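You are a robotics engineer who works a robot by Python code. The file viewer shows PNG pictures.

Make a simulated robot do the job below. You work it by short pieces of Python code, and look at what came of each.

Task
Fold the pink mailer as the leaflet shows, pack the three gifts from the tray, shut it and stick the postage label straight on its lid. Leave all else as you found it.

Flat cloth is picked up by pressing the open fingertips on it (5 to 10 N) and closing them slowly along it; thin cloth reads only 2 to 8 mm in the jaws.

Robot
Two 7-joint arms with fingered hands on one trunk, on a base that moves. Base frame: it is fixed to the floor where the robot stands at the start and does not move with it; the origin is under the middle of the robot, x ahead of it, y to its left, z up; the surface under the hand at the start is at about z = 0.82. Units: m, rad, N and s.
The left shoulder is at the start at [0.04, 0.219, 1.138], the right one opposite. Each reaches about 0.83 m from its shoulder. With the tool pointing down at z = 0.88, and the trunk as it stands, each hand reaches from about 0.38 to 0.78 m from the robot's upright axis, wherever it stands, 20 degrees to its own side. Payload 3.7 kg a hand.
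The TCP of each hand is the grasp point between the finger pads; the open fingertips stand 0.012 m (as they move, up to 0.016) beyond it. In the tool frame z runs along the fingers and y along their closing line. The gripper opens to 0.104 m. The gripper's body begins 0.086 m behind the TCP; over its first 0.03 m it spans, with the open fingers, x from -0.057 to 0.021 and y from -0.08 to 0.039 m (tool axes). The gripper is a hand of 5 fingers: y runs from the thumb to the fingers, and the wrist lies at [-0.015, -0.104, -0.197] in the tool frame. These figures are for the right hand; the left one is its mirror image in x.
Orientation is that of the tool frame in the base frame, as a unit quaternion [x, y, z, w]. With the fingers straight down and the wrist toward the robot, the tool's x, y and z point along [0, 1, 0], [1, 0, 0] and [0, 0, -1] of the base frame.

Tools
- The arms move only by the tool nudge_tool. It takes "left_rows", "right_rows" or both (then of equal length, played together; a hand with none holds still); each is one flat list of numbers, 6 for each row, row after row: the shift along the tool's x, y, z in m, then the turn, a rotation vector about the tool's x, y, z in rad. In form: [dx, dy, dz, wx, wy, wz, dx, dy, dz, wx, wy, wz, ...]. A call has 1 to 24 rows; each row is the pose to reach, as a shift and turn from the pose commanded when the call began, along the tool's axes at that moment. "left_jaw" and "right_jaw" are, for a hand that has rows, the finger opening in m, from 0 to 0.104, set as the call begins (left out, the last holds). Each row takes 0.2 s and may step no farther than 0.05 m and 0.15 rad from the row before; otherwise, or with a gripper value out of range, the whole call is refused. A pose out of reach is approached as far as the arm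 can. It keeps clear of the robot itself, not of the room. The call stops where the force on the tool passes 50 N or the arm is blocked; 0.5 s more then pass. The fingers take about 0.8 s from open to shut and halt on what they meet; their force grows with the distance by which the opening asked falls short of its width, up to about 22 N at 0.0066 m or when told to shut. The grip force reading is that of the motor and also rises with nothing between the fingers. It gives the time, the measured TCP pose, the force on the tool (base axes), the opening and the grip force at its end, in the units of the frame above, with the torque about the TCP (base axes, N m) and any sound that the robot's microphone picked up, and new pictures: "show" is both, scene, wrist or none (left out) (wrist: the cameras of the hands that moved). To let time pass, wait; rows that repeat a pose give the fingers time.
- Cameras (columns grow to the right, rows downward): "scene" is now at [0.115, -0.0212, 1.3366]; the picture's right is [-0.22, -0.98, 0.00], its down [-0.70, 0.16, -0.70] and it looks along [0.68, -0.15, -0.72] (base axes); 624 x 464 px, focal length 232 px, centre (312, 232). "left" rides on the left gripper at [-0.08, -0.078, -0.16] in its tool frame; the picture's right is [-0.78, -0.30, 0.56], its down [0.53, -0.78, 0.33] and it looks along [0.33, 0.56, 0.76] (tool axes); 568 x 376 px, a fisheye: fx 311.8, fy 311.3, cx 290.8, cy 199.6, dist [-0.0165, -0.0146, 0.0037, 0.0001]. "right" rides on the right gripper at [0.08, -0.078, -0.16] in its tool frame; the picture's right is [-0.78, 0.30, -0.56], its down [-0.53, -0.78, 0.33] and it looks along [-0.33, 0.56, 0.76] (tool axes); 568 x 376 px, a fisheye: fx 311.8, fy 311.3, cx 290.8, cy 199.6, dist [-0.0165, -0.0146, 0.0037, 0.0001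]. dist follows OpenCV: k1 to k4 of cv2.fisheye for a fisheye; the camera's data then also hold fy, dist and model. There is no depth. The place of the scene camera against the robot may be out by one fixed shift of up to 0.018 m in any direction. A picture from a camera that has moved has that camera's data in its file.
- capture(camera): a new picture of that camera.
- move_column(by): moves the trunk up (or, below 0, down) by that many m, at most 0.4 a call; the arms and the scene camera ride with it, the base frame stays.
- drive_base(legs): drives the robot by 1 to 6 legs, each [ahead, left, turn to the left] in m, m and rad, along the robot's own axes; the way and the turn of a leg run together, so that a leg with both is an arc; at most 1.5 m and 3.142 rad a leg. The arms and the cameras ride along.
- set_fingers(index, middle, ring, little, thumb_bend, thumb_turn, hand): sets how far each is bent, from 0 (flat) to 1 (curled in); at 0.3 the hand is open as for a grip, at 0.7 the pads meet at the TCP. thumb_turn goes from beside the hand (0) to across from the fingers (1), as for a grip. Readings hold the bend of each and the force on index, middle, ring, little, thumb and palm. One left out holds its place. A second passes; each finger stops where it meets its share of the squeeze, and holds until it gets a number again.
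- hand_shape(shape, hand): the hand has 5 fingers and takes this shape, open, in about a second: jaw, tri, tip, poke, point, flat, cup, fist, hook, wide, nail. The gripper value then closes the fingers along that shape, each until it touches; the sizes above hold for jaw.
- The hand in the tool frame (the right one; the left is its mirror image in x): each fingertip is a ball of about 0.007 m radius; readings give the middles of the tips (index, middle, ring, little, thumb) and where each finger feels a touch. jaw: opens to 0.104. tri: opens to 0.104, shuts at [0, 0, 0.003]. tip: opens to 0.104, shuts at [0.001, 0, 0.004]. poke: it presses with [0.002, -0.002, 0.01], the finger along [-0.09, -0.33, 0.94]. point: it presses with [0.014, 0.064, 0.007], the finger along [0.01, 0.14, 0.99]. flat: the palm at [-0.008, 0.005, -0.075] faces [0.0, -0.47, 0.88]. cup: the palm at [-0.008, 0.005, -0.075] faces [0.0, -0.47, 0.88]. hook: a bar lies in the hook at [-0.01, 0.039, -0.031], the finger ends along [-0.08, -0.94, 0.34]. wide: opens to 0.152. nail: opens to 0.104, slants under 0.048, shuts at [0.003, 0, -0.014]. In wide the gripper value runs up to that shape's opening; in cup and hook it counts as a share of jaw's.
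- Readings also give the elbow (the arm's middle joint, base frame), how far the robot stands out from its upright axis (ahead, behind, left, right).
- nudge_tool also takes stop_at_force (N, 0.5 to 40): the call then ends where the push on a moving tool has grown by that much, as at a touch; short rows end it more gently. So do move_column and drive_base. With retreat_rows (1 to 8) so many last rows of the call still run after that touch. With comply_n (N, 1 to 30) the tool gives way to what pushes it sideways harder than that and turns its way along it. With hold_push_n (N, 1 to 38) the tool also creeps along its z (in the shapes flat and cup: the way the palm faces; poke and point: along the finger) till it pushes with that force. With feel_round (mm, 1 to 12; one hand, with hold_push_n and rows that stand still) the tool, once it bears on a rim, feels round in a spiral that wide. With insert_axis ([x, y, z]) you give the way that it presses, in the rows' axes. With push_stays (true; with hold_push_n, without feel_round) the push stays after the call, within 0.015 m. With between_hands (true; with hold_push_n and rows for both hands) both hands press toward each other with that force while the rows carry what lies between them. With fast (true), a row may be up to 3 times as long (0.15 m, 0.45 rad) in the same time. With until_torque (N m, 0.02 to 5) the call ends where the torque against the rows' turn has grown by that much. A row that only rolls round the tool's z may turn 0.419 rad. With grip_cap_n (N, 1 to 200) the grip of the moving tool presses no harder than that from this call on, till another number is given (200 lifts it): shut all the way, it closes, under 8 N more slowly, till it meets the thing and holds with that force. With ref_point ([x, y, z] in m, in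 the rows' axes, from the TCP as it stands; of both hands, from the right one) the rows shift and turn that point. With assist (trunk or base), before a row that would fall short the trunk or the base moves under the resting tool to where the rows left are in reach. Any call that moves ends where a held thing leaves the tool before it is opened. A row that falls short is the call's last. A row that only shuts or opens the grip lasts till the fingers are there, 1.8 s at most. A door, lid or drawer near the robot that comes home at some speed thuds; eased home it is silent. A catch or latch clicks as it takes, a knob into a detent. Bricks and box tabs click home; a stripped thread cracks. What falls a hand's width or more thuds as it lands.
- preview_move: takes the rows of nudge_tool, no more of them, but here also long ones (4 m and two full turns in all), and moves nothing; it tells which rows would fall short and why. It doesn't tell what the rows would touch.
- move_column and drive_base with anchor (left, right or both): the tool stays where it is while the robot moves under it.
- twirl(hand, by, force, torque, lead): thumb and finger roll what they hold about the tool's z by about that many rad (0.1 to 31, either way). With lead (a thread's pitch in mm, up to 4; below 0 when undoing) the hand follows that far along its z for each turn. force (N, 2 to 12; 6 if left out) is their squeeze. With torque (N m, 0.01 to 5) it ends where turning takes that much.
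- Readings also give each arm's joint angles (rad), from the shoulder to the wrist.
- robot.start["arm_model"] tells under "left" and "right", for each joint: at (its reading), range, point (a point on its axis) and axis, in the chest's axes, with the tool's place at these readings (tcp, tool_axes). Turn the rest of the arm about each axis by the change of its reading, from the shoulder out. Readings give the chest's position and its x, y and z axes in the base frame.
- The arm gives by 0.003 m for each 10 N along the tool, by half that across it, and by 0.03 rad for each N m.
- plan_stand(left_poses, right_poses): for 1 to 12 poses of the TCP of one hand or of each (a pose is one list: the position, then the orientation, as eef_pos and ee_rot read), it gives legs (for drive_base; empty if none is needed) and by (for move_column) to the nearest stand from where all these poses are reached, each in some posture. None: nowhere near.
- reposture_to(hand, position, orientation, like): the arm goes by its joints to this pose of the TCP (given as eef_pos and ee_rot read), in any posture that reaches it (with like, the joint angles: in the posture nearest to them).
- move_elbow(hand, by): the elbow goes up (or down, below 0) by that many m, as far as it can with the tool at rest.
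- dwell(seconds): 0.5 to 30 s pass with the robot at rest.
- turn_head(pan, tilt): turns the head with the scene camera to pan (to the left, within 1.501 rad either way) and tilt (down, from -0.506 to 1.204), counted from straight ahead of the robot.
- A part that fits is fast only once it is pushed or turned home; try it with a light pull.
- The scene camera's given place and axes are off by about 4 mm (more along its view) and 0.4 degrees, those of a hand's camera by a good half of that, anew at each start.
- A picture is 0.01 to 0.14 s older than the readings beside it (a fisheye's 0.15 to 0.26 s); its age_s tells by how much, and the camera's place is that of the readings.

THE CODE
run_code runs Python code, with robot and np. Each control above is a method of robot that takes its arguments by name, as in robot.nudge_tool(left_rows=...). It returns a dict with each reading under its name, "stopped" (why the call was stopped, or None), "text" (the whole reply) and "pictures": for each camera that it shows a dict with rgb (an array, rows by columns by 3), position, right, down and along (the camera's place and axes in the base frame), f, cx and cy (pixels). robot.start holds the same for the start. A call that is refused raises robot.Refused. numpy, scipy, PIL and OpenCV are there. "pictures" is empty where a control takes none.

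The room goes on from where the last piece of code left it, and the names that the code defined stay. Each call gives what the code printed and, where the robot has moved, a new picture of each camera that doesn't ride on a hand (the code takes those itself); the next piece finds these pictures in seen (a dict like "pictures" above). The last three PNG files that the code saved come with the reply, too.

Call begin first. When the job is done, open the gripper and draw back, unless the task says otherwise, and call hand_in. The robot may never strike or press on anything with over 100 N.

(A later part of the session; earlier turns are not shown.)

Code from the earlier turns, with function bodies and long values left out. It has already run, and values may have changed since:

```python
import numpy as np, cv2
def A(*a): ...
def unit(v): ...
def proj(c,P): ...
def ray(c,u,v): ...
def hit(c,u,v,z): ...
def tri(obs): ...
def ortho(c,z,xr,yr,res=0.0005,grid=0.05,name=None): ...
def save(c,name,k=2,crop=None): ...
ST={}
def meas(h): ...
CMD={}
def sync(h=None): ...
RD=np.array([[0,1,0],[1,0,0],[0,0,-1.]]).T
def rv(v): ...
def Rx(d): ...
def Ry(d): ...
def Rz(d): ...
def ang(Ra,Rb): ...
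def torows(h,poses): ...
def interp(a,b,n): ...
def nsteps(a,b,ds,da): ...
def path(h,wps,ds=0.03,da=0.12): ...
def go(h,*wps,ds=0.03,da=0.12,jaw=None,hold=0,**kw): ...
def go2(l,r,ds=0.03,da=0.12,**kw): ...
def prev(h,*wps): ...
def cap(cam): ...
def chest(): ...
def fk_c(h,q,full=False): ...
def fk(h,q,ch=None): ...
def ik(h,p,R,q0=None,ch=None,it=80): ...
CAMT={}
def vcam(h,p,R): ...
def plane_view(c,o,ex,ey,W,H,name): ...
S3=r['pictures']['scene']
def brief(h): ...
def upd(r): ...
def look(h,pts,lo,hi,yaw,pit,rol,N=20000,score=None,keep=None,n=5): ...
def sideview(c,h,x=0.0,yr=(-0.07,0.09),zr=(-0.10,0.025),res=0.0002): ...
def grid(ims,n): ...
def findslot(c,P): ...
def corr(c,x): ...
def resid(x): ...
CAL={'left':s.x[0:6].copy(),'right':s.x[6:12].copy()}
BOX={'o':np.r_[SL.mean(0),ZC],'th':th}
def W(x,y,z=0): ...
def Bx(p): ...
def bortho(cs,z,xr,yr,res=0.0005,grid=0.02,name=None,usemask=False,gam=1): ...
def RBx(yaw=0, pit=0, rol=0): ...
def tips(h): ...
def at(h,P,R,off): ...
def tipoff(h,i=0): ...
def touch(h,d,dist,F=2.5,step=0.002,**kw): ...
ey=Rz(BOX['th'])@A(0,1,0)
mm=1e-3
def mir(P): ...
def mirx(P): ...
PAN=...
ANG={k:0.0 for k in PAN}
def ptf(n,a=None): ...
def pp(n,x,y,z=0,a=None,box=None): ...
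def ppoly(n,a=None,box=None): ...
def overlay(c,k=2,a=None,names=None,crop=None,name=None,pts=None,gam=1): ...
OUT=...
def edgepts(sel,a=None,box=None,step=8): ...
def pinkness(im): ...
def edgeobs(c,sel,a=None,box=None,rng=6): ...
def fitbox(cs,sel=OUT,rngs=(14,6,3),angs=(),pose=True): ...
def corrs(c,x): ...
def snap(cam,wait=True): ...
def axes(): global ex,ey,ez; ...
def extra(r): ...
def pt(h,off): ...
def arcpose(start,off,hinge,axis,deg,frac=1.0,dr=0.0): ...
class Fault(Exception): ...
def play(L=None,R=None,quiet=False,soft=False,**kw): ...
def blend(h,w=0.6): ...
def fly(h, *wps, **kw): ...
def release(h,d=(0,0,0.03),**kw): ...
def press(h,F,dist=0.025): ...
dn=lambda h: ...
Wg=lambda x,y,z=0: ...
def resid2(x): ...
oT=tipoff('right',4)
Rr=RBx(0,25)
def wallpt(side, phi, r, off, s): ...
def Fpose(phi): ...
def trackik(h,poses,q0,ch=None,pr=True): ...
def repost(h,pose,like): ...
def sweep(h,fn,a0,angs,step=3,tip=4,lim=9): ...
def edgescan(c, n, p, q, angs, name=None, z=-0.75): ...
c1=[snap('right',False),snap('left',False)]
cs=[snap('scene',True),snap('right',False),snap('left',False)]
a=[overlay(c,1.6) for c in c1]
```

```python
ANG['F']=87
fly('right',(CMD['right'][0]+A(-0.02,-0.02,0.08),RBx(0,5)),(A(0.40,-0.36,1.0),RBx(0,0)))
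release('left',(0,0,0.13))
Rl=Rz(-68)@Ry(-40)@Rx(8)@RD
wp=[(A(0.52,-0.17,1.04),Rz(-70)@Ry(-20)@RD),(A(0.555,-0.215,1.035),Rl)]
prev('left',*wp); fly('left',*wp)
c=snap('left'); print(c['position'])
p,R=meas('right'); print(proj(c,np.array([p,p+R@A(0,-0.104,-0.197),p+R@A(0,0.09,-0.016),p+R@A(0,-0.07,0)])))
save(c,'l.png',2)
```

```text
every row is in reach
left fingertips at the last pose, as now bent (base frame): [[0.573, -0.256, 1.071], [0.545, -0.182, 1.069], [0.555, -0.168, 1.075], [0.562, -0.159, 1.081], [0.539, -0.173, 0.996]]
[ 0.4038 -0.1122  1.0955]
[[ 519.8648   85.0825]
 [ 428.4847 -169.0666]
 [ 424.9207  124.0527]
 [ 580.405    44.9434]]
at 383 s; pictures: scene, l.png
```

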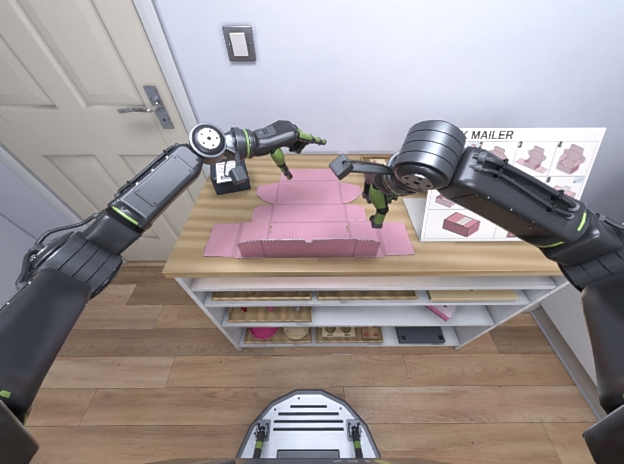

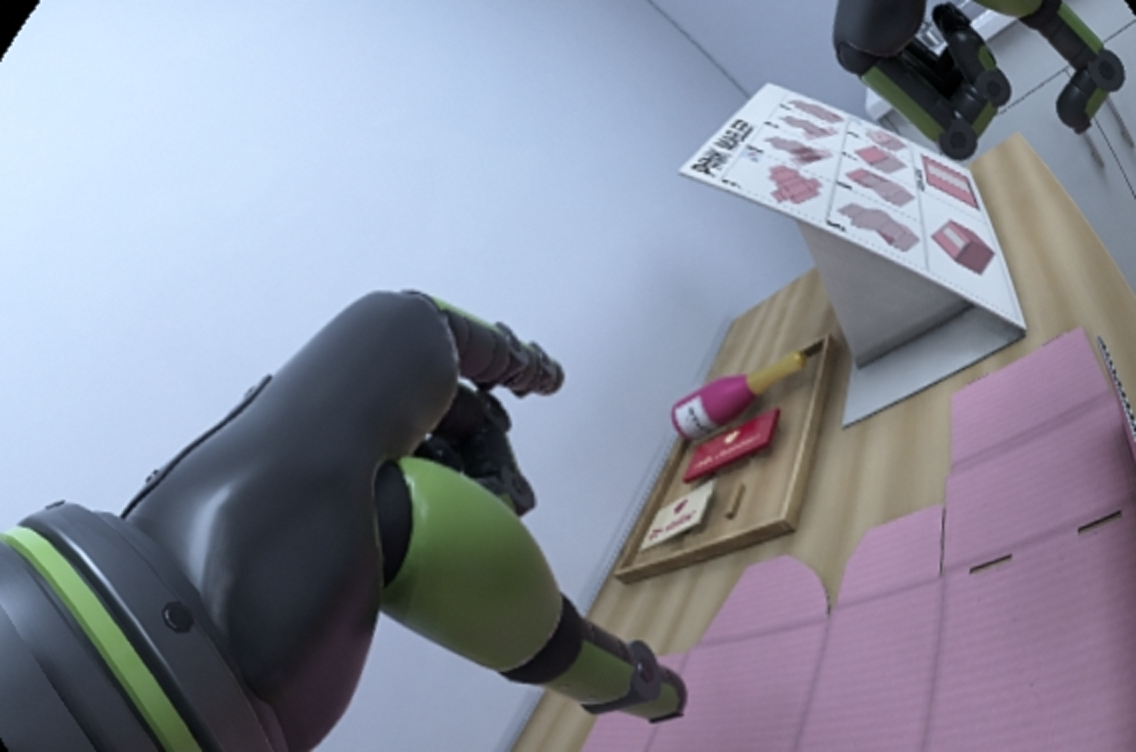

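```python
fly('right',(A(0.46,-0.37,0.94),RBx(0,0)))
Rl=Rz(-75)@Ry(-62)@Rx(5)@RD
camp=A(0.44,-0.10,1.03); wp=(camp-Rl@CAMT['left']['position'],Rl); print(wp[0])
prev('left',wp); fly('left',wp)
HV={}
def shot(name):
    c=snap('left'); HV[name]=(c,meas('right'),np.array(ST['right_fingertips']),cap('scene'),ST['right_bend']); print(name,ST['right_fingertips'])
    return sideview(c,'right',x=0.005,yr=(-0.13,0.11),zr=(-0.20,0.02),res=0.0004)
ims=[shot('thumbhook')]
upd(robot.hand_shape(shape='jaw',hand='right')); go('right',CMD['right'],jaw=0.104,hold=3,quiet=True); ims.append(shot('jaw104'))
go('right',CMD['right'],jaw=0.03,hold=3,quiet=True); ims.append(shot('jaw30'))
upd(robot.hand_shape(shape='poke',hand='right')); ims.append(shot('poke'))
upd(robot.hand_shape(shape='point',hand='right')); ims.append(shot('point'))
upd(robot.set_fingers(index=0.0,hand='right')); ims.append(shot('flatindex'))
save(grid(ims,3),'a.png',1)
```

```text
[ 0.5744 -0.2396  1.0279]
every row is in reach
left fingertips at the last pose, as now bent (base frame): [[0.582, -0.267, 1.079], [0.568, -0.195, 1.047], [0.58, -0.182, 1.049], [0.588, -0.172, 1.052], [0.568, -0.214, 0.976]]
thumbhook [[0.0054, -0.006, -0.0573], [-0.0096, -0.0067, -0.0564], [-0.0234, -0.0089, -0.0627], [-0.0361, -0.0098, -0.0669], [0.001, -0.0306, -0.0155]]
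jaw104 [[0.0053, 0.0589, 0.003], [-0.0106, 0.0592, 0.0036], [-0.0279, 0.0604, -0.0007], [-0.0425, 0.0537, -0.0173], [-0.0002, -0.0588, 0.002]]
jaw30 [[0.005, 0.0221, 0.0048], [-0.0112, 0.0219, 0.0042], [-0.0279, 0.0232, -0.0002], [-0.0427, 0.0257, -0.012], [-0.0002, -0.0232, 0.0035]]
poke [[0.0021, -0.0008, 0.0024], [-0.009, -0.0035, -0.0473], [-0.0252, -0.0059, -0.0542], [-0.0366, -0.008, -0.0617], [0.0063, -0.0028, -0.0406]]
point [[0.0127, 0.0587, 0.0031], [-0.0087, -0.0069, -0.0583], [-0.0248, -0.0101, -0.0621], [-0.0361, -0.01, -0.0678], [0.0177, 0.0311, -0.0271]]
flatindex [[0.0089, 0.0675, -0.0005], [-0.0087, -0.0069, -0.0583], [-0.0248, -0.0101, -0.0621], [-0.0361, -0.01, -0.0678], [0.0177, 0.0311, -0.0271]]
at 399 s; pictures: scene, a.png
```

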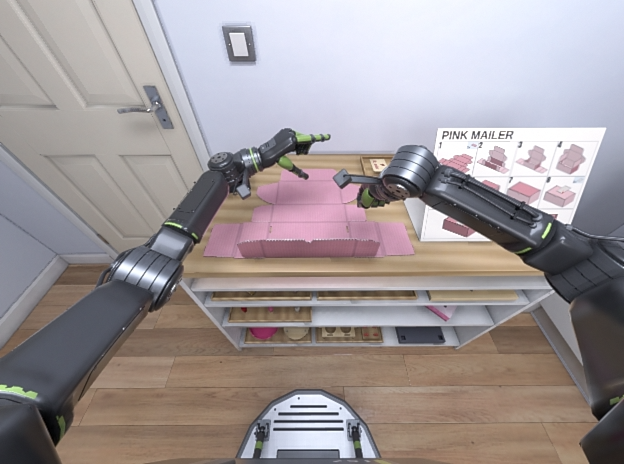

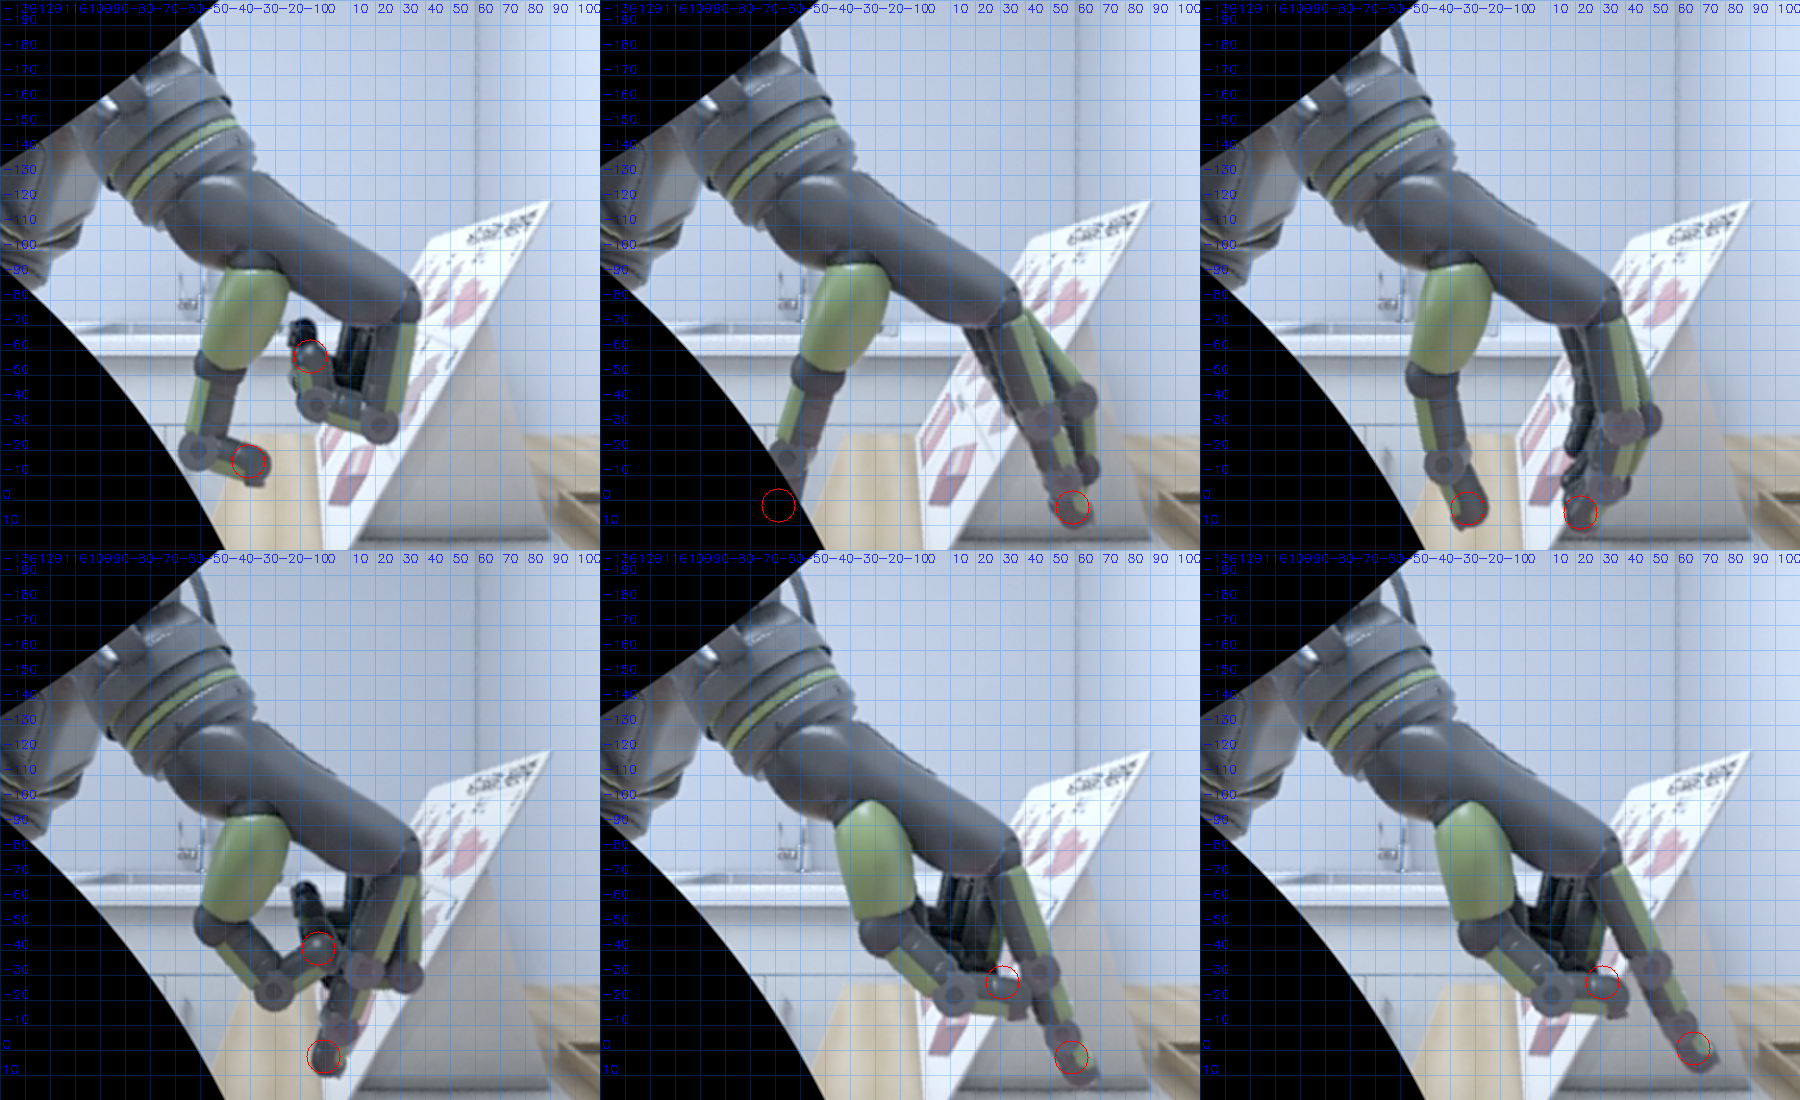

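```python
coll = r'''
def _cap(pts,rs,tag):
    out=[]
    for i in range(len(pts)-1):
        a,b=np.array(pts[i],float),np.array(pts[i+1],float); n=max(2,int(np.linalg.norm(b-a)/(0.7*min(rs[i],rs[i+1])))+1)
        for t in np.linspace(0,1,n): out.append((*(a+(b-a)*t),rs[i]+(rs[i+1]-rs[i])*t,tag+str(i)))
    return out
def _lerp(a,b,t): return [tuple(np.array(p,float)*(1-t)+np.array(q,float)*t) for p,q in zip(a,b)]
MCP={'i':(5,25,-79),'m':(-11,29,-79),'r':(-26,25,-79),'l':(-39,17,-82)}
FC={'curl':{'i':[(5,22,-30),(5,-3,-38),(5,-6,-57)],'m':[(-10,33,-30),(-9,6,-31),(-9,-4,-48)],'r':[(-25,26,-32),(-25,0,-37),(-25,-8,-55)],'l':[(-38,18,-42),(-37,-3,-45),(-37,-8,-62)]},
 'open':{'i':[(5,47,-32),(5,55,-8),(5.5,59,3)],'m':[(-11,63,-40),(-11,64,-13),(-10.6,59,3.6)],'r':[(-27,58,-42),(-28,62,-16),(-28,60,-1)],'l':[(-41,47,-52),(-42,55,-32),(-43,56,-19)]},
 'shut':{'i':[(5,33,-29),(5,20,-5),(6,7,4)],'m':[(-11,44,-31),(-11,24,-8),(-11,7,4)],'r':[(-27,38,-33),(-27,22,-11),(-27,8,0)],'l':[(-41,32,-41),(-42,21,-21),(-42,10,-12)]},
 'poke':{'i':[(4,16,-31),(3,6,-8),(2,-1,2.6)]},'point':{'i':[(10,46,-31),(12,56,-6),(13.7,62,0.5)]},
 'tipi':{'i':[(3,47,-32),(1,55,-8),(0,58.5,2)]},'naili':{'i':[(3,58,-39),(2,45,-16.5),(2,27,-14)]},
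 'flat':{'i':[(8,61,-44),(9,80,-25),(10,90,-16)],'m':[(-11,70,-47),(-11,91,-29),(-11,104,-17.5)],'r':[(-29,60,-45),(-31,79,-27),(-32,90,-16)],'l':[(-47,44,-54),(-52,58,-38),(-56,68,-28)]}}
TC={'hook':[(4,-42,-52),(2,-51,-20),(1,-30.6,-15.5)],'open':[(4,-44,-51),(2,-55,-17),(0,-59,2)],'shut':[(4,-35,-48),(2,-23,-13),(0,-8,3)],
 'poke':[(10,-43,-49),(12,-21,-23),(6,-3,-41)],'point':[(27,-17,-46),(28,11,-22),(18,31,-27)],'side':[(36,-38,-57),(48,-52,-28),(55,-59,-11)]}
def handmodel(h,idx='curl',rest='curl',thumb='open',jaw=None,tp=None):
    S=[]
    for x in (2,-12,-26,-36): S+=_cap([(x*0.5-8,-38,-115),(x,18 if x>-30 else 10,-84)],[20,14],'palm')
    S+=_cap([(-15,-52,-132),(-15,-104,-197)],[34,42],'wrist'); S+=_cap([(15,-72,-165),(65,-80,-168),(84,-84,-170)],[8,10,23],'cam')
    for j,f in enumerate('imrl'):
        m=idx if f=='i' else rest
        P=_lerp(FC['shut'][f],FC['open'][f],jaw/0.104) if m=='jaw' else list(FC[m][f])
        if tp is not None:
            d=np.array(tp[j])*1000*A(1 if h=='right' else -1,1,1)-np.array(P[2]); P=[np.array(P[0])+0.5*d,np.array(P[1])+0.85*d,np.array(P[2])+d]
        S+=_cap([MCP[f]]+P,[9,8,7.3,7.3],f)
    P=_lerp(TC['shut'],TC['open'],jaw/0.104) if thumb=='jaw' else list(TC[thumb])
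    if tp is not None:
        d=np.array(tp[4])*1000*A(1 if h=='right' else -1,1,1)-np.array(P[2]); P=[np.array(P[0])+0.4*d,np.array(P[1])+0.8*d,np.array(P[2])+d]
    cm=A(6,-28,-88); S+=_cap([cm,(cm+np.array(P[0]))/2]+P,[13,16,11,8.8,8.2],'t')
    C=np.array([s[:3] for s in S])*mm
    if h=='left': C[:,0]*=-1
    return C,np.array([s[3] for s in S])*mm,np.array([s[4] for s in S])
def polydist(Q,poly):
    a=poly; b=np.roll(poly,-1,0); d=b-a; w=Q[:,None,:2]-a
    t=np.clip((w*d).sum(-1)/(d*d).sum(-1),0,1); e=np.linalg.norm(w-t[...,None]*d,axis=-1).min(1)
    y=Q[:,None,1]; cr=((a[:,1]>y)!=(b[:,1]>y))&(Q[:,None,0]<a[:,0]+(y-a[:,1])*d[:,0]/(d[:,1]+1e-15))
    e[cr.sum(1)%2==1]=0
    return np.hypot(e,Q[:,2])
def boxdist(C,o,R,half): return np.linalg.norm(np.clip(np.abs((C-o)@R)-half,0,None),axis=1)
TB=Rz(2.29)
def T0(x,y,z=0): return A(0.5864,-0.2175,0.82)+TB@A(x,y,z)
OBS={'table':(T0(0.065,-0.25,-0.2),TB,A(0.291,0.632,0.2)),'wall':(T0(0.465,0,0),TB,A(0.1,2,2)),
 'leaflet':(T0(-0.045,-0.535,0.131),TB@Ry(31),A(0.004,0.215,0.155)),'stand':(T0(-0.02,-0.535,0.0),TB,A(0.10,0.215,0.006)),
 'tray':(T0(0.205,-0.355,0.0),TB,A(0.112,0.147,0.022)),'disp':(T0(0.165,0.29,0.0),TB@Rz(19),A(0.08,0.06,0.07))}
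def clear(hm,pose,a=None,box=None,skip=(),other=None,top=3,obs=True):
    C,r,tag=hm; Cw=pose[0]+C@pose[1].T; b=box or BOX; Cb=(Cw-b['o'])@Rz(b['th']); out=[]
    def add(d,n):
        d=d.copy()
        for tg,nn in skip:
            if nn==n or nn=='*': d[np.char.startswith(tag,tg)]=9
        i=np.argmin(d); out.append((round(float(d[i])*1000,1),str(tag[i]),n))
    for n in PAN:
        R,t=ptf(n,a); add(polydist((Cb-t)@R+A(0,0,0.00075),np.array(PAN[n][1])*mm)-r-0.00075,n)
    if obs:
        for n,(o,R,hf) in OBS.items(): add(boxdist(Cw,o,R,hf)-r,n)
    if other is not None:
        (C2,r2,t2),p2=other; C2=p2[0]+C2@p2[1].T; add((np.linalg.norm(Cw[:,None]-C2,axis=-1)-r2).min(1)-r,'otherhand')
    out.sort(); return out[:top]
def drawhand(im,c,hm,pose,k,col=(255,255,0)):
    C,r,_=hm; Cw=pose[0]+C@pose[1].T; m=np.zeros(im.shape[:2],np.uint8); uv=(proj(c,Cw)+0.5)*k-0.5; d=np.linalg.norm(Cw-c['position'],axis=1)
    for (u,v),rr,dd,z in zip(uv,r,d,(Cw-c['position'])@c['along']):
        if z>0.02 and dd>rr*1.5: cv2.circle(m,(int(u),int(v)),int(c['f']*k*rr/(dd if c.get('model')=='fisheye' else z)),255,-1)
    cs_,_=cv2.findContours(m,cv2.RETR_LIST,cv2.CHAIN_APPROX_NONE); cv2.drawContours(im,cs_,-1,col,1); return im
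'''
open('coll.py','w').write(coll); exec(coll)
ims=[];ims2=[]
for n,kw in (('thumbhook',dict(thumb='hook')),('jaw30',dict(idx='jaw',rest='jaw',thumb='jaw',jaw=0.03)),('point',dict(idx='point',thumb='point'))):
    c,pose,tp,sc,_=HV[n]; hm=handmodel('right',tp=tp,**kw)
    ims.append(drawhand(overlay(c,2,names=[]),c,hm,pose,2)[0:560,536:]); sc=corrs(sc,CAL['scene']); ims2.append(drawhand(overlay(sc,5,names=[]),sc,hm,pose,5)[680:1200,1620:2220])
save(np.vstack([np.hstack(ims),np.hstack(ims2)]),'a.png',1)
def drawobs(im,c,k):
    for n,(o,R,hf) in OBS.items():
        if n in('wall','table'): continue
        V=np.array([[i,j,l] for i in(-1,1) for j in(-1,1) for l in(-1,1)]); P=o+(V*hf)@R.T; P[:,2]=np.maximum(P[:,2],0.82); uv=(proj(c,P)+0.5)*k
        for i in range(8):
            for j in range(i):
                if np.abs(V[i]-V[j]).sum()==2: cv2.line(im,tuple(uv[i].astype(int)),tuple(uv[j].astype(int)),(0,200,0),1)
    return im
sc=corrs(S3,CAL['scene']); save(drawobs(overlay(sc,3,names=[]),sc,3)[350:950,400:],'b.png',1)
```

```text
at 399 s; pictures: a.png, b.png
```

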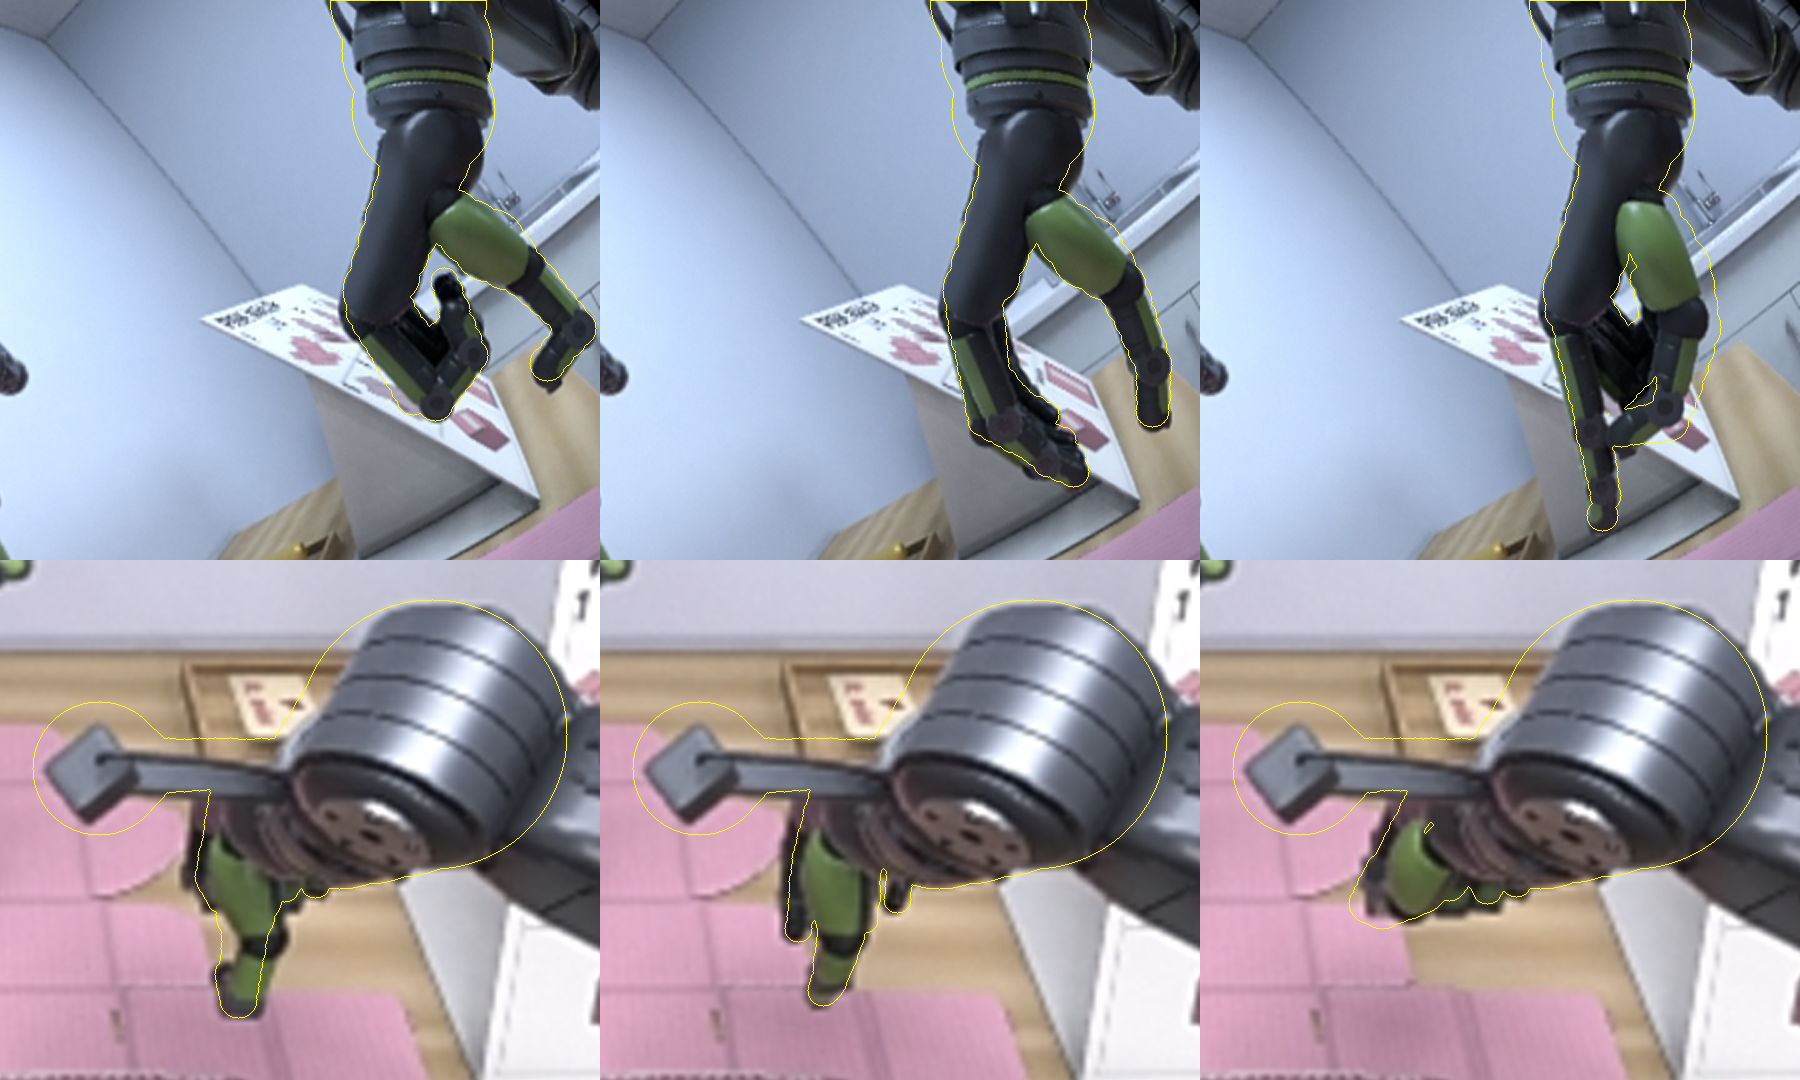

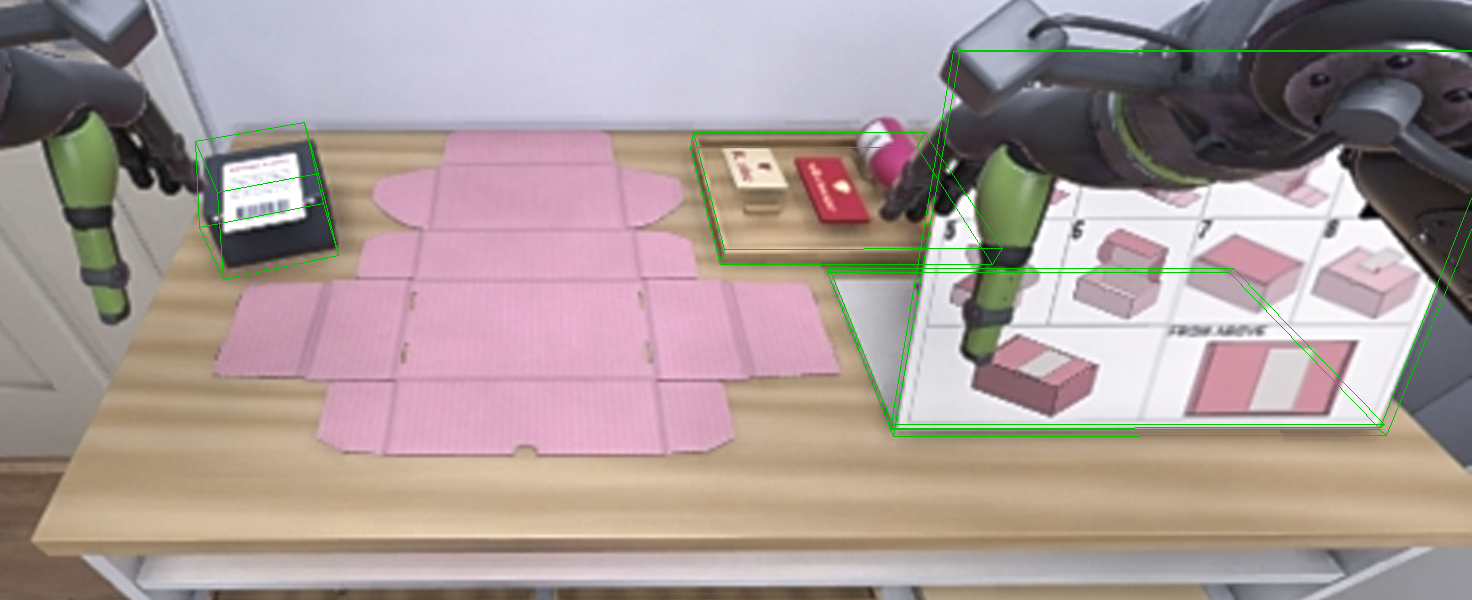

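```python
coll=coll.replace("for x in (2,-12,-26,-36): S+=_cap([(x*0.5-8,-38,-115),(x,18 if x>-30 else 10,-84)],[20,14],'palm')","for x in (7,-8,-23,-36): S+=_cap([(x*0.55-6,-38,-115),(x,18 if x>-30 else 10,-84)],[20,14],'palm')").replace("'point':[(27,-17,-46),(28,11,-22),(18,31,-27)]","'point':[(18,-17,-46),(19,11,-22),(18,31,-27)]")
open('coll.py','w').write(coll); exec(coll)
cs=[snap('scene'),snap('right',False),snap('left',False)]
OUT2={k:v for k,v in OUT.items() if k not in('F','FL','FR')}
fitbox(cs,sel=OUT2); axes()
HP=handmodel('left',idx='point',thumb='point'); fdirL=unit([-0.1,0.39,0.92]); tipL=A(-0.0137,0.062,0.0005)
def edgepose(E,edir,inn,R,tip,fdir,depth=0.018,rad=0.008):
    f=R@fdir; n=unit(np.cross(edir,f)); n*=np.sign(n@inn)
    return at(None,E-n*rad+f*depth,R,tip),n
def Bpose(phi,r,R,flex=0):
    a=dict(ANG); a['B']=phi; a['lid']=flex; E=pp('T',67+r,107,-1.5,a); ed=unit(pp('T',68+r,107,-1.5,a)-E); inn=unit(pp('T',67+r,107,0,a)-E)
    pose,n=edgepose(E,ed,inn,R,tipL,fdirL); return pose,a,n
def chest_at(x,y,hd,z): return (A(x+0.003,y,z),Rz(np.degrees(hd)))
ch=chest_at(0.0,-0.15,-0.30,1.13)
for yaw,pit,rol in((-55,40,0),(-70,40,0),(-60,30,0),(-75,30,0)):
    print('---',yaw,pit); q=np.array(ST['left_joint angles'])
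    for phi,fl in((22,0),(30,8),(45,10),(70,10),(95,10),(122,12)):
        pose,a,n=Bpose(phi,245,RBx(yaw,pit,rol),fl); q,e=ik('left',*pose,q,ch)
        print(phi,clear(HP,pose,a,skip=[('i','T')],top=2),np.round(n@Rz(BOX['th']),2),np.round(q,2),round(e,4))
```

```text
box [ 0.4748 -0.2231  0.822 ] 2.71 {} n [106, 74, 33] med res 0.22
--- -55 40
22 [(-4.8, 't0', 'DL'), (2.5, 'wrist0', 'disp')] [-0.3  -0.59  0.75] [ 0.83  0.63 -0.54  0.84  2.07 -0.71 -1.36] 0.0
30 [(-3.8, 't1', 'DL'), (13.4, 't3', 'T')] [-0.48 -0.62  0.62] [ 0.81  0.79 -0.62  1.15  2.   -0.6  -1.07] 0.0
45 [(3.3, 't2', 'DL'), (13.9, 't3', 'T')] [-0.65 -0.61  0.45] [ 0.81  0.99 -0.71  1.48  1.88 -0.48 -0.73] 0.0
70 [(15.0, 't2', 'DL'), (15.2, 't3', 'T')] [-0.83 -0.54  0.15] [ 0.85  1.29 -0.86  1.94  1.53 -0.31 -0.12] 0.0
95 [(14.8, 't3', 'T'), (18.8, 'i2', 'lid')] [-0.9  -0.35 -0.24] [ 0.61  1.55 -0.73  2.35  0.63 -0.24  0.87] 0.0001
122 [(11.1, 't3', 'T'), (15.4, 'i2', 'lid')] [-0.72  0.01 -0.69] [ 0.59  1.66 -1.12  2.47 -1.1  -0.27  2.37] 0.048
--- -70 40
22 [(2.0, 'wrist0', 'disp'), (16.7, 't1', 'DL')] [-0.32 -0.5   0.8 ] [ 1.2   0.43 -0.53  0.07  2.09 -1.24 -1.79] 0.0233
30 [(11.6, 't1', 'DL'), (17.2, 't3', 'T')] [-0.54 -0.49  0.69] [ 1.28  0.45 -0.57  0.07  2.08 -1.29 -1.71] 0.0154
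45 [(9.8, 't2', 'DL'), (16.5, 't3', 'T')] [-0.73 -0.45  0.51] [ 1.36  0.47 -0.64  0.07  2.1  -1.4  -1.62] 0.0598
70 [(13.4, 't2', 'DL'), (15.8, 't3', 'T')] [-0.94 -0.31  0.16] [ 1.45  0.5  -0.76  0.07  2.17 -1.59 -1.52] 0.1384
95 [(14.8, 't3', 'T'), (18.2, 'i2', 'lid')] [-0.96 -0.1  -0.26] [ 1.43  0.52 -0.9   0.07  2.33 -1.75 -1.52] 0.223
122 [(12.5, 't3', 'T'), (17.1, 'i2', 'lid')] [-0.71  0.19 -0.68] [ 1.14  0.53 -0.98  0.07  2.61 -1.87 -1.76] 0.3013
--- -60 30
22 [(4.5, 't1', 'DL'), (15.7, 't0', 'disp')] [-0.28 -0.67  0.69] [ 1.    0.64 -0.7   0.74  1.97 -0.86 -1.23] 0.0
30 [(8.5, 't2', 'DL'), (16.3, 't3', 'T')] [-0.46 -0.67  0.59] [ 0.98  0.8  -0.75  1.05  1.91 -0.8  -0.97] 0.0
45 [(11.3, 't2', 'DL'), (16.7, 't3', 'T')] [-0.64 -0.63  0.45] [ 0.98  0.97 -0.79  1.39  1.83 -0.74 -0.68] 0.0
70 [(16.7, 't3', 'T'), (19.8, 'i2', 'lid')] [-0.86 -0.49  0.15] [ 0.96  1.23 -0.81  1.85  1.7  -0.65 -0.28] 0.0
95 [(14.5, 't3', 'T'), (15.9, 'i2', 'lid')] [-0.95 -0.19 -0.25] [ 0.89  1.49 -0.83  2.27  1.46 -0.49  0.12] 0.0
122 [(9.9, 't3', 'T'), (13.9, 'i2', 'lid')] [-0.7   0.25 -0.67] [ 0.65  1.67 -0.9   2.47  1.12 -0.2   0.37] 0.0402
--- -75 30
22 [(14.6, 't0', 'disp'), (20.1, 't3', 'T')] [-0.3  -0.6   0.74] [ 1.28  0.43 -0.67  0.07  1.99 -1.3  -1.68] 0.0336
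30 [(18.8, 't2', 'DL'), (19.4, 't3', 'T')] [-0.51 -0.56  0.65] [ 1.36  0.45 -0.7   0.07  1.97 -1.34 -1.61] 0.0041
45 [(17.3, 't2', 'DL'), (18.7, 't3', 'T')] [-0.72 -0.48  0.5 ] [ 1.45  0.46 -0.75  0.07  1.97 -1.46 -1.53] 0.0456
70 [(17.2, 't3', 'T'), (17.8, 'i2', 'lid')] [-0.95 -0.26  0.17] [ 1.55  0.47 -0.85  0.07  2.03 -1.64 -1.43] 0.1215
95 [(14.7, 't3', 'T'), (15.4, 'i2', 'lid')] [-0.96  0.06 -0.26] [ 1.56  0.48 -0.98  0.07  2.15 -1.8  -1.4 ] 0.207
122 [(11.9, 't3', 'T'), (15.9, 'i2', 'lid')] [-0.66  0.39 -0.64] [ 1.34  0.49 -1.07  0.07  2.38 -1.89 -1.57] 0.2936
at 399 s; pictures: scene
```

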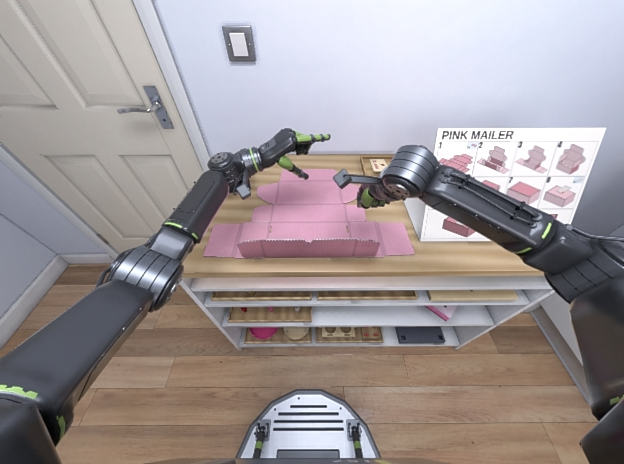

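```python
fly('left',(A(0.50,-0.05,1.05),RBx(-45,25)))
upd(robot.hand_shape(shape='jaw',hand='left'))
upd(robot.set_fingers(index=0.0,middle=1,ring=1,little=1,thumb_bend=0.3,thumb_turn=1,hand='left')); upd(robot.dwell(seconds=0.7)); print(ST['left_fingertips'])
upd(robot.set_fingers(thumb_bend=1.0,hand='left')); upd(robot.dwell(seconds=0.7)); print(ST['left_fingertips'],ST['left_bend'],ST['left_finger forces'])
c=snap('left',False); tp=np.array(ST['left_fingertips'])
HF=handmodel('left',idx='flat',thumb='poke',tp=tp)
sc=snap('scene',False)
save(drawhand(overlay(sc,5,names=[]),sc,HF,meas('left'),5)[400:1200,700:1700],'a.png',1); save(drawhand(overlay(c,2,names=[]),c,HF,meas('left'),2),'b.png',1)
```

```text
[[-0.0114, 0.0895, -0.0171], [0.0102, -0.006, -0.0174], [0.0244, -0.0086, -0.0142], [0.036, -0.0036, -0.0184], [0.0, -0.059, 0.0015]]
[[-0.0113, 0.0965, -0.0255], [0.0092, -0.0112, -0.0526], [0.023, -0.0223, -0.0482], [0.0332, -0.0209, -0.0414], [-0.0108, 0.0374, -0.0335]] [0.0, 0.97, 0.92, 0.88, 1.0, 0.93] [0.1, 0.0, 0.0, 0.0, 0.1, 0.0]
at 407 s; pictures: scene, a.png, b.png
```

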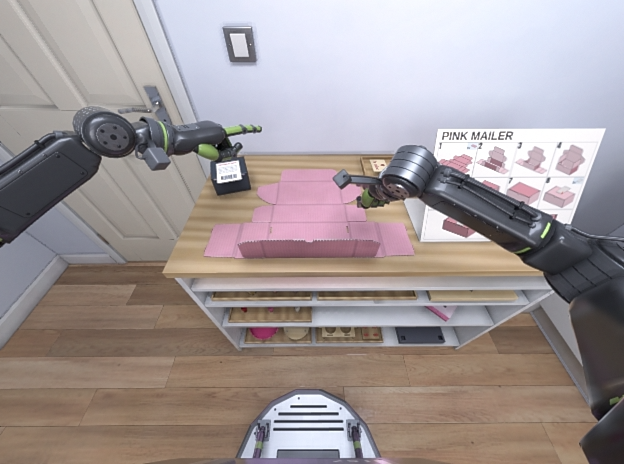

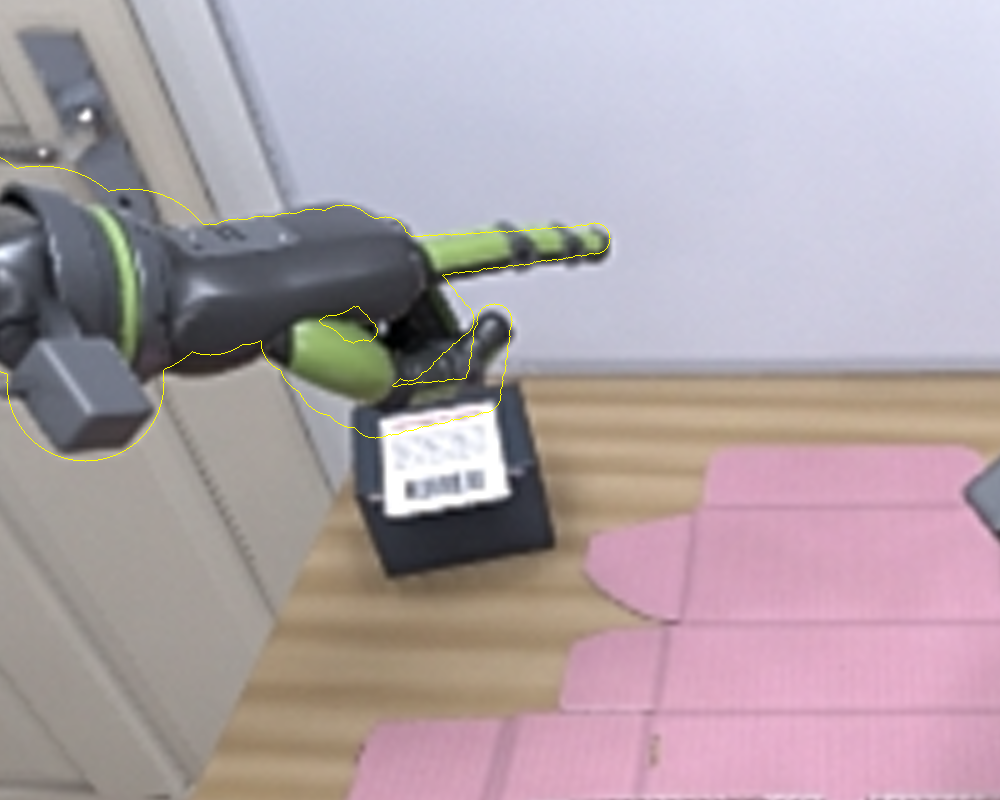

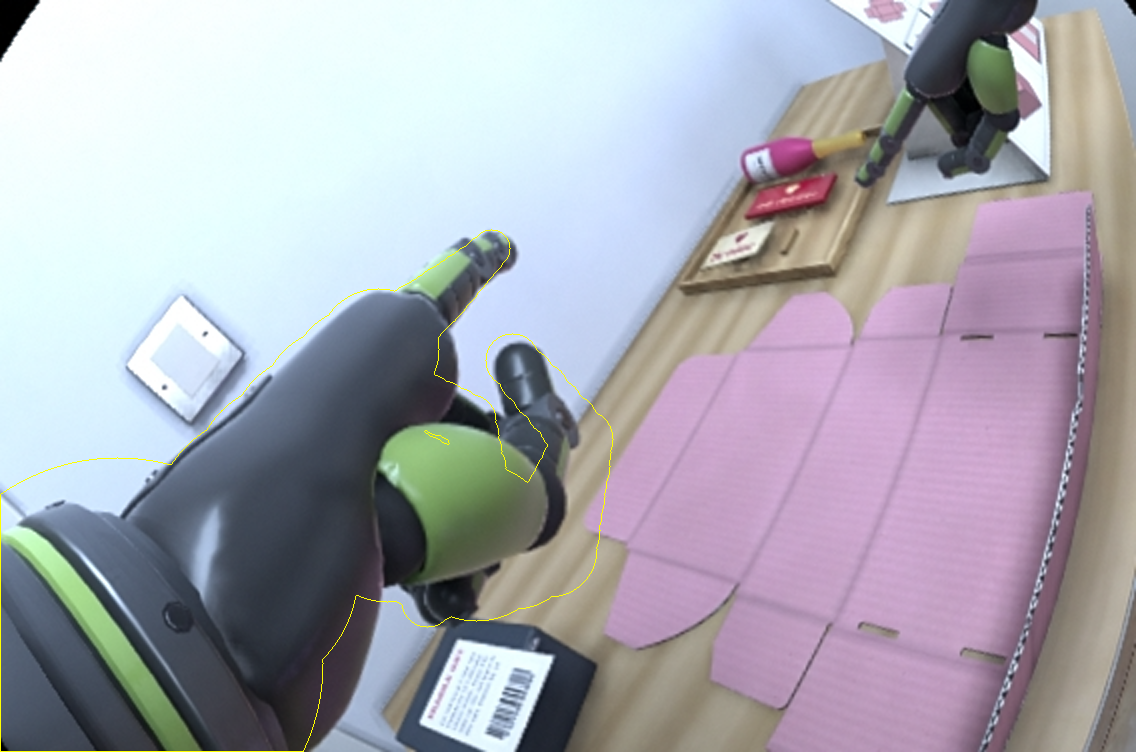

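```python
HF=handmodel('left',idx='flat',thumb='point',tp=tp); tipL=tp[0].copy(); fdirL=unit([-0.07,0.80,0.60])
def Bpose(phi,r,R,flex=0,depth=0.022):
    a=dict(ANG); a['B']=phi; a['lid']=flex; E=pp('T',67+r,107,-1.5,a); ed=unit(pp('T',68+r,107,-1.5,a)-E); inn=unit(pp('T',67+r,107,0,a)-E)
    pose,n=edgepose(E,ed,inn,R,tipL,fdirL,depth); return pose,a,n
ch=chest_at(0.02,-0.13,-0.33,1.13)
q0=np.array([1.0,0.7,-0.7,0.9,1.9,-0.8,-1.1])
for yaw,pit,rol in((-60,22,0),(-68,22,0),(-68,15,0),(-65,22,20),(-65,22,-20)):
    print('---',yaw,pit,rol,'finger',np.round(RBx(yaw,pit,rol)@fdirL@Rz(BOX['th']),2)); q=q0.copy()
    for phi,fl in((25,0),(33,8),(45,10),(70,10),(95,10),(122,12)):
        pose,a,n=Bpose(phi,255,RBx(yaw,pit,rol),fl); q,e=ik('left',*pose,q0,ch)
        print(phi,clear(HF,pose,a,skip=[('i','T')],top=2),np.round(n@Rz(BOX['th']),2),np.round(q,2),round(e,4))
HJ=handmodel('right',idx='jaw',rest='jaw',thumb='jaw',jaw=0.0)
hgF=W(-0.068,0,-0.001)
for a in (0,20,38):
    pose=arcpose((W(-0.071,-0.045,0.062),RBx(0,3)),A(0,0,0),hgF,-ey,a); print(a,ik('right',*pose,None,ch),pose[0]+pose[1]@A(-0.015,-0.104,-0.197))
```

```text
--- -60 22 0 finger [ 0.42 -0.87 -0.26]
25 [(7.6, 'r2', 'disp'), (8.0, 't1', 'DL')] [-0.38 -0.43  0.82] [ 0.96  0.77 -0.8   0.99  1.81 -0.81 -0.93] 0.0001
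33 [(8.1, 't2', 'DL'), (27.1, 't3', 'lid')] [-0.58 -0.48  0.66] [ 0.98  0.92 -0.84  1.26  1.75 -0.79 -0.69] 0.0
45 [(9.0, 't2', 'DL'), (25.9, 't3', 'lid')] [-0.71 -0.49  0.5 ] [ 1.    1.05 -0.86  1.52  1.68 -0.79 -0.47] 0.0
70 [(19.4, 't2', 'DL'), (26.8, 't3', 'T')] [-0.87 -0.47  0.15] [ 0.99  1.29 -0.84  1.97  1.57 -0.76 -0.08] 0.0
95 [(27.7, 'r0', 'DL'), (28.5, 't3', 'T')] [-0.9  -0.36 -0.24] [ 0.89  1.54 -0.8   2.39  1.38 -0.65  0.29] 0.0
122 [(26.4, 'i2', 'lid'), (28.7, 't3', 'T')] [-0.71 -0.14 -0.69] [ 0.54  1.69 -0.78  2.47  1.42 -0.33  0.14] 0.071
--- -68 22 0 finger [ 0.3  -0.92 -0.26]
25 [(9.4, 't0', 'disp'), (21.0, 't1', 'DL')] [-0.39 -0.36  0.84] [ 1.05  0.67 -0.76  0.71  1.89 -1.02 -1.21] 0.0
33 [(17.3, 't2', 'DL'), (30.2, 't3', 'T')] [-0.6  -0.39  0.7 ] [ 1.02  0.83 -0.79  1.06  1.86 -0.98 -0.96] 0.0
45 [(14.8, 't2', 'DL'), (28.5, 't3', 'T')] [-0.75 -0.39  0.53] [ 1.01  0.97 -0.8   1.35  1.83 -0.94 -0.74] 0.0001
70 [(18.1, 't2', 'DL'), (27.4, 't3', 'T')] [-0.92 -0.34  0.16] [ 0.97  1.23 -0.78  1.83  1.78 -0.85 -0.39] 0.0
95 [(25.1, 'l1', 'DL'), (28.1, 't3', 'T')] [-0.94 -0.23 -0.25] [ 0.86  1.51 -0.76  2.27  1.69 -0.65 -0.1 ] 0.0002
122 [(25.4, 'l0', 'DL'), (27.7, 'i2', 'lid')] [-0.72 -0.04 -0.69] [ 0.58  1.7  -0.8   2.47  1.69 -0.33 -0.18] 0.0455
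--- -68 15 0 finger [ 0.28 -0.88 -0.37]
25 [(11.7, 'l2', 'disp'), (22.4, 't1', 'DL')] [-0.38 -0.46  0.81] [ 1.13  0.68 -0.85  0.74  1.81 -1.06 -1.09] 0.0
33 [(21.3, 't2', 'DL'), (31.5, 't3', 'T')] [-0.58 -0.47  0.67] [ 1.12  0.83 -0.88  1.06  1.78 -1.05 -0.85] 0.0
45 [(19.3, 't2', 'DL'), (30.4, 't3', 'T')] [-0.73 -0.45  0.51] [ 1.12  0.97 -0.88  1.33  1.76 -1.05 -0.65] 0.0
70 [(25.9, 't2', 'DL'), (29.8, 't3', 'T')] [-0.92 -0.36  0.16] [ 1.1   1.2  -0.84  1.81  1.73 -1.01 -0.31] 0.0
95 [(27.7, 'i2', 'lid'), (29.6, 't3', 'T')] [-0.95 -0.2  -0.25] [ 1.    1.44 -0.78  2.25  1.68 -0.89 -0.02] 0.0
122 [(25.6, 'i2', 'lid'), (28.6, 't3', 'T')] [-0.72  0.06 -0.69] [ 0.79  1.61 -0.81  2.47  1.63 -0.65  0.01] 0.0449
--- -65 22 20 finger [ 0.53 -0.81 -0.24]
25 [(9.0, 't0', 'disp'), (9.1, 't0', 'DL')] [-0.37 -0.48  0.79] [ 0.92  0.86 -0.89  1.21  1.55 -0.54 -0.84] 0.0
33 [(10.3, 't1', 'DL'), (31.1, 't3', 'T')] [-0.55 -0.55  0.63] [ 0.98  0.99 -0.95  1.44  1.42 -0.57 -0.56] 0.0
45 [(14.1, 't2', 'DL'), (29.8, 't3', 'T')] [-0.67 -0.58  0.47] [ 1.02  1.11 -0.95  1.67  1.3  -0.63 -0.32] 0.0002
70 [(18.4, 't2', 'DL'), (29.3, 't3', 'T')] [-0.81 -0.57  0.14] [ 1.    1.31 -0.87  2.1   1.14 -0.74  0.06] 0.0002
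95 [(30.2, 't3', 'T'), (30.9, 'i2', 'lid')] [-0.84 -0.49 -0.23] [ 0.88  1.5  -0.77  2.47  0.99 -0.77  0.39] 0.0071
122 [(25.6, 'i2', 'lid'), (30.1, 't3', 'T')] [-0.7  -0.25 -0.67] [ 0.53  1.66 -0.74  2.47  0.97 -0.39  0.32] 0.1005
--- -65 22 -20 finger [ 0.15 -0.97 -0.2 ]
25 [(8.5, 't0', 'disp'), (19.9, 't1', 'DL')] [-0.41 -0.25  0.88] [ 1.16  0.55 -0.71  0.37  1.96 -1.32 -1.21] 0.0176
33 [(14.1, 't2', 'DL'), (27.2, 't3', 'T')] [-0.63 -0.25  0.73] [ 1.13  0.68 -0.76  0.68  2.   -1.29 -1.  ] 0.0001
45 [(10.4, 't2', 'DL'), (25.6, 't3', 'T')] [-0.8  -0.24  0.56] [ 1.05  0.86 -0.75  1.09  2.03 -1.2  -0.76] 0.0
70 [(18.0, 'r1', 'DL'), (25.3, 't3', 'T')] [-0.97 -0.19  0.17] [ 0.93  1.14 -0.72  1.65  2.06 -1.02 -0.45] 0.0001
95 [(11.9, 'l1', 'DL'), (26.8, 't3', 'T')] [-0.96 -0.1  -0.26] [ 0.74  1.44 -0.67  2.12  2.12 -0.74 -0.31] 0.0
122 [(20.6, 'l0', 'DL'), (27.7, 't3', 'T')] [-0.72  0.03 -0.69] [ 0.55  1.71 -0.84  2.47  2.21 -0.32 -0.51] 0.0109
0 (array([ 1.0986,  0.4882, -1.2962,  2.1935,  0.6009, -1.5635,  1.1394]), np.float64(5.328067664489969e-05)) [ 0.2927 -0.2917  1.0753]
20 (array([ 0.9085,  0.606 , -1.4296,  2.4118,  0.0148, -1.4756,  1.2567]), np.float64(0.00012916415813053113)) [ 0.2129 -0.2955  1.0199]
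38 (array([ 0.6495,  0.6969, -1.5405,  2.4129, -0.638 , -1.3028,  1.3765]), np.float64(7.912821509340692e-05)) [ 0.1611 -0.298   0.9492]
at 407 s; pictures: none, as the robot has not moved
```

```python
def driveto(x,y,hd,**kw):
    x0,y0,h0=ST['robot x, y, heading']; d=Rz(-np.degrees(h0))@A(x-x0,y-y0,0)
    legs=[]
    if np.hypot(d[0],d[1])>0.003: legs.append([float(d[0]),float(d[1]),0.0])
    if abs(hd-h0)>0.01: legs.append([0,0,float(hd-h0)])
    r=upd(robot.drive_base(legs=legs,**kw)); sync(); print('base',ST['robot x, y, heading'],extra(r)); return r
def column(z):
    r=upd(robot.move_column(by=float(z-ST['chest position'][2]))); sync(); print('chest',ST['chest position'],extra(r))
def head_at(P):
    x0,y0,h0=ST['robot x, y, heading']; c=A(x0,y0,0)+Rz(np.degrees(h0))@A(0.06,0,ST['chest position'][2]+0.2); d=np.array(P)-c
    upd(robot.turn_head(pan=float(np.arctan2(d[1],d[0])-h0),tilt=float(np.clip(np.arctan2(-d[2],np.hypot(d[0],d[1]))-0.03,-0.5,1.2))))
upd(robot.hand_shape(shape='jaw',hand='right'))
fly('right',(A(0.38,-0.30,1.0),RBx(10,5)),jaw=0.05)
print(ST['chest position'])
driveto(0.01,-0.13,-0.33); head_at(W(0.05,0,0.05))
cs=[snap('scene'),snap('right',False),snap('left',False)]
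fitbox(cs,sel=OUT2); axes()
overlay(cs[0],3,crop=(100,100,520,380),name='a.png'); save(grid([overlay(cs[1],1.6),overlay(cs[2],1.6)],2),'b.png',1)
print(meas('left')[0],meas('right')[0])
```

```text
[-0.0757, -0.2381, 1.1605]
base [0.0107, -0.1278, -0.334] []
box [ 0.4746 -0.2232  0.822 ] 2.7 {} n [114, 96, 70] med res 0.25
[ 0.6175 -0.1641  1.0502] [ 0.4144 -0.3518  0.9991]
at 414 s; pictures: scene, a.png, b.png
```

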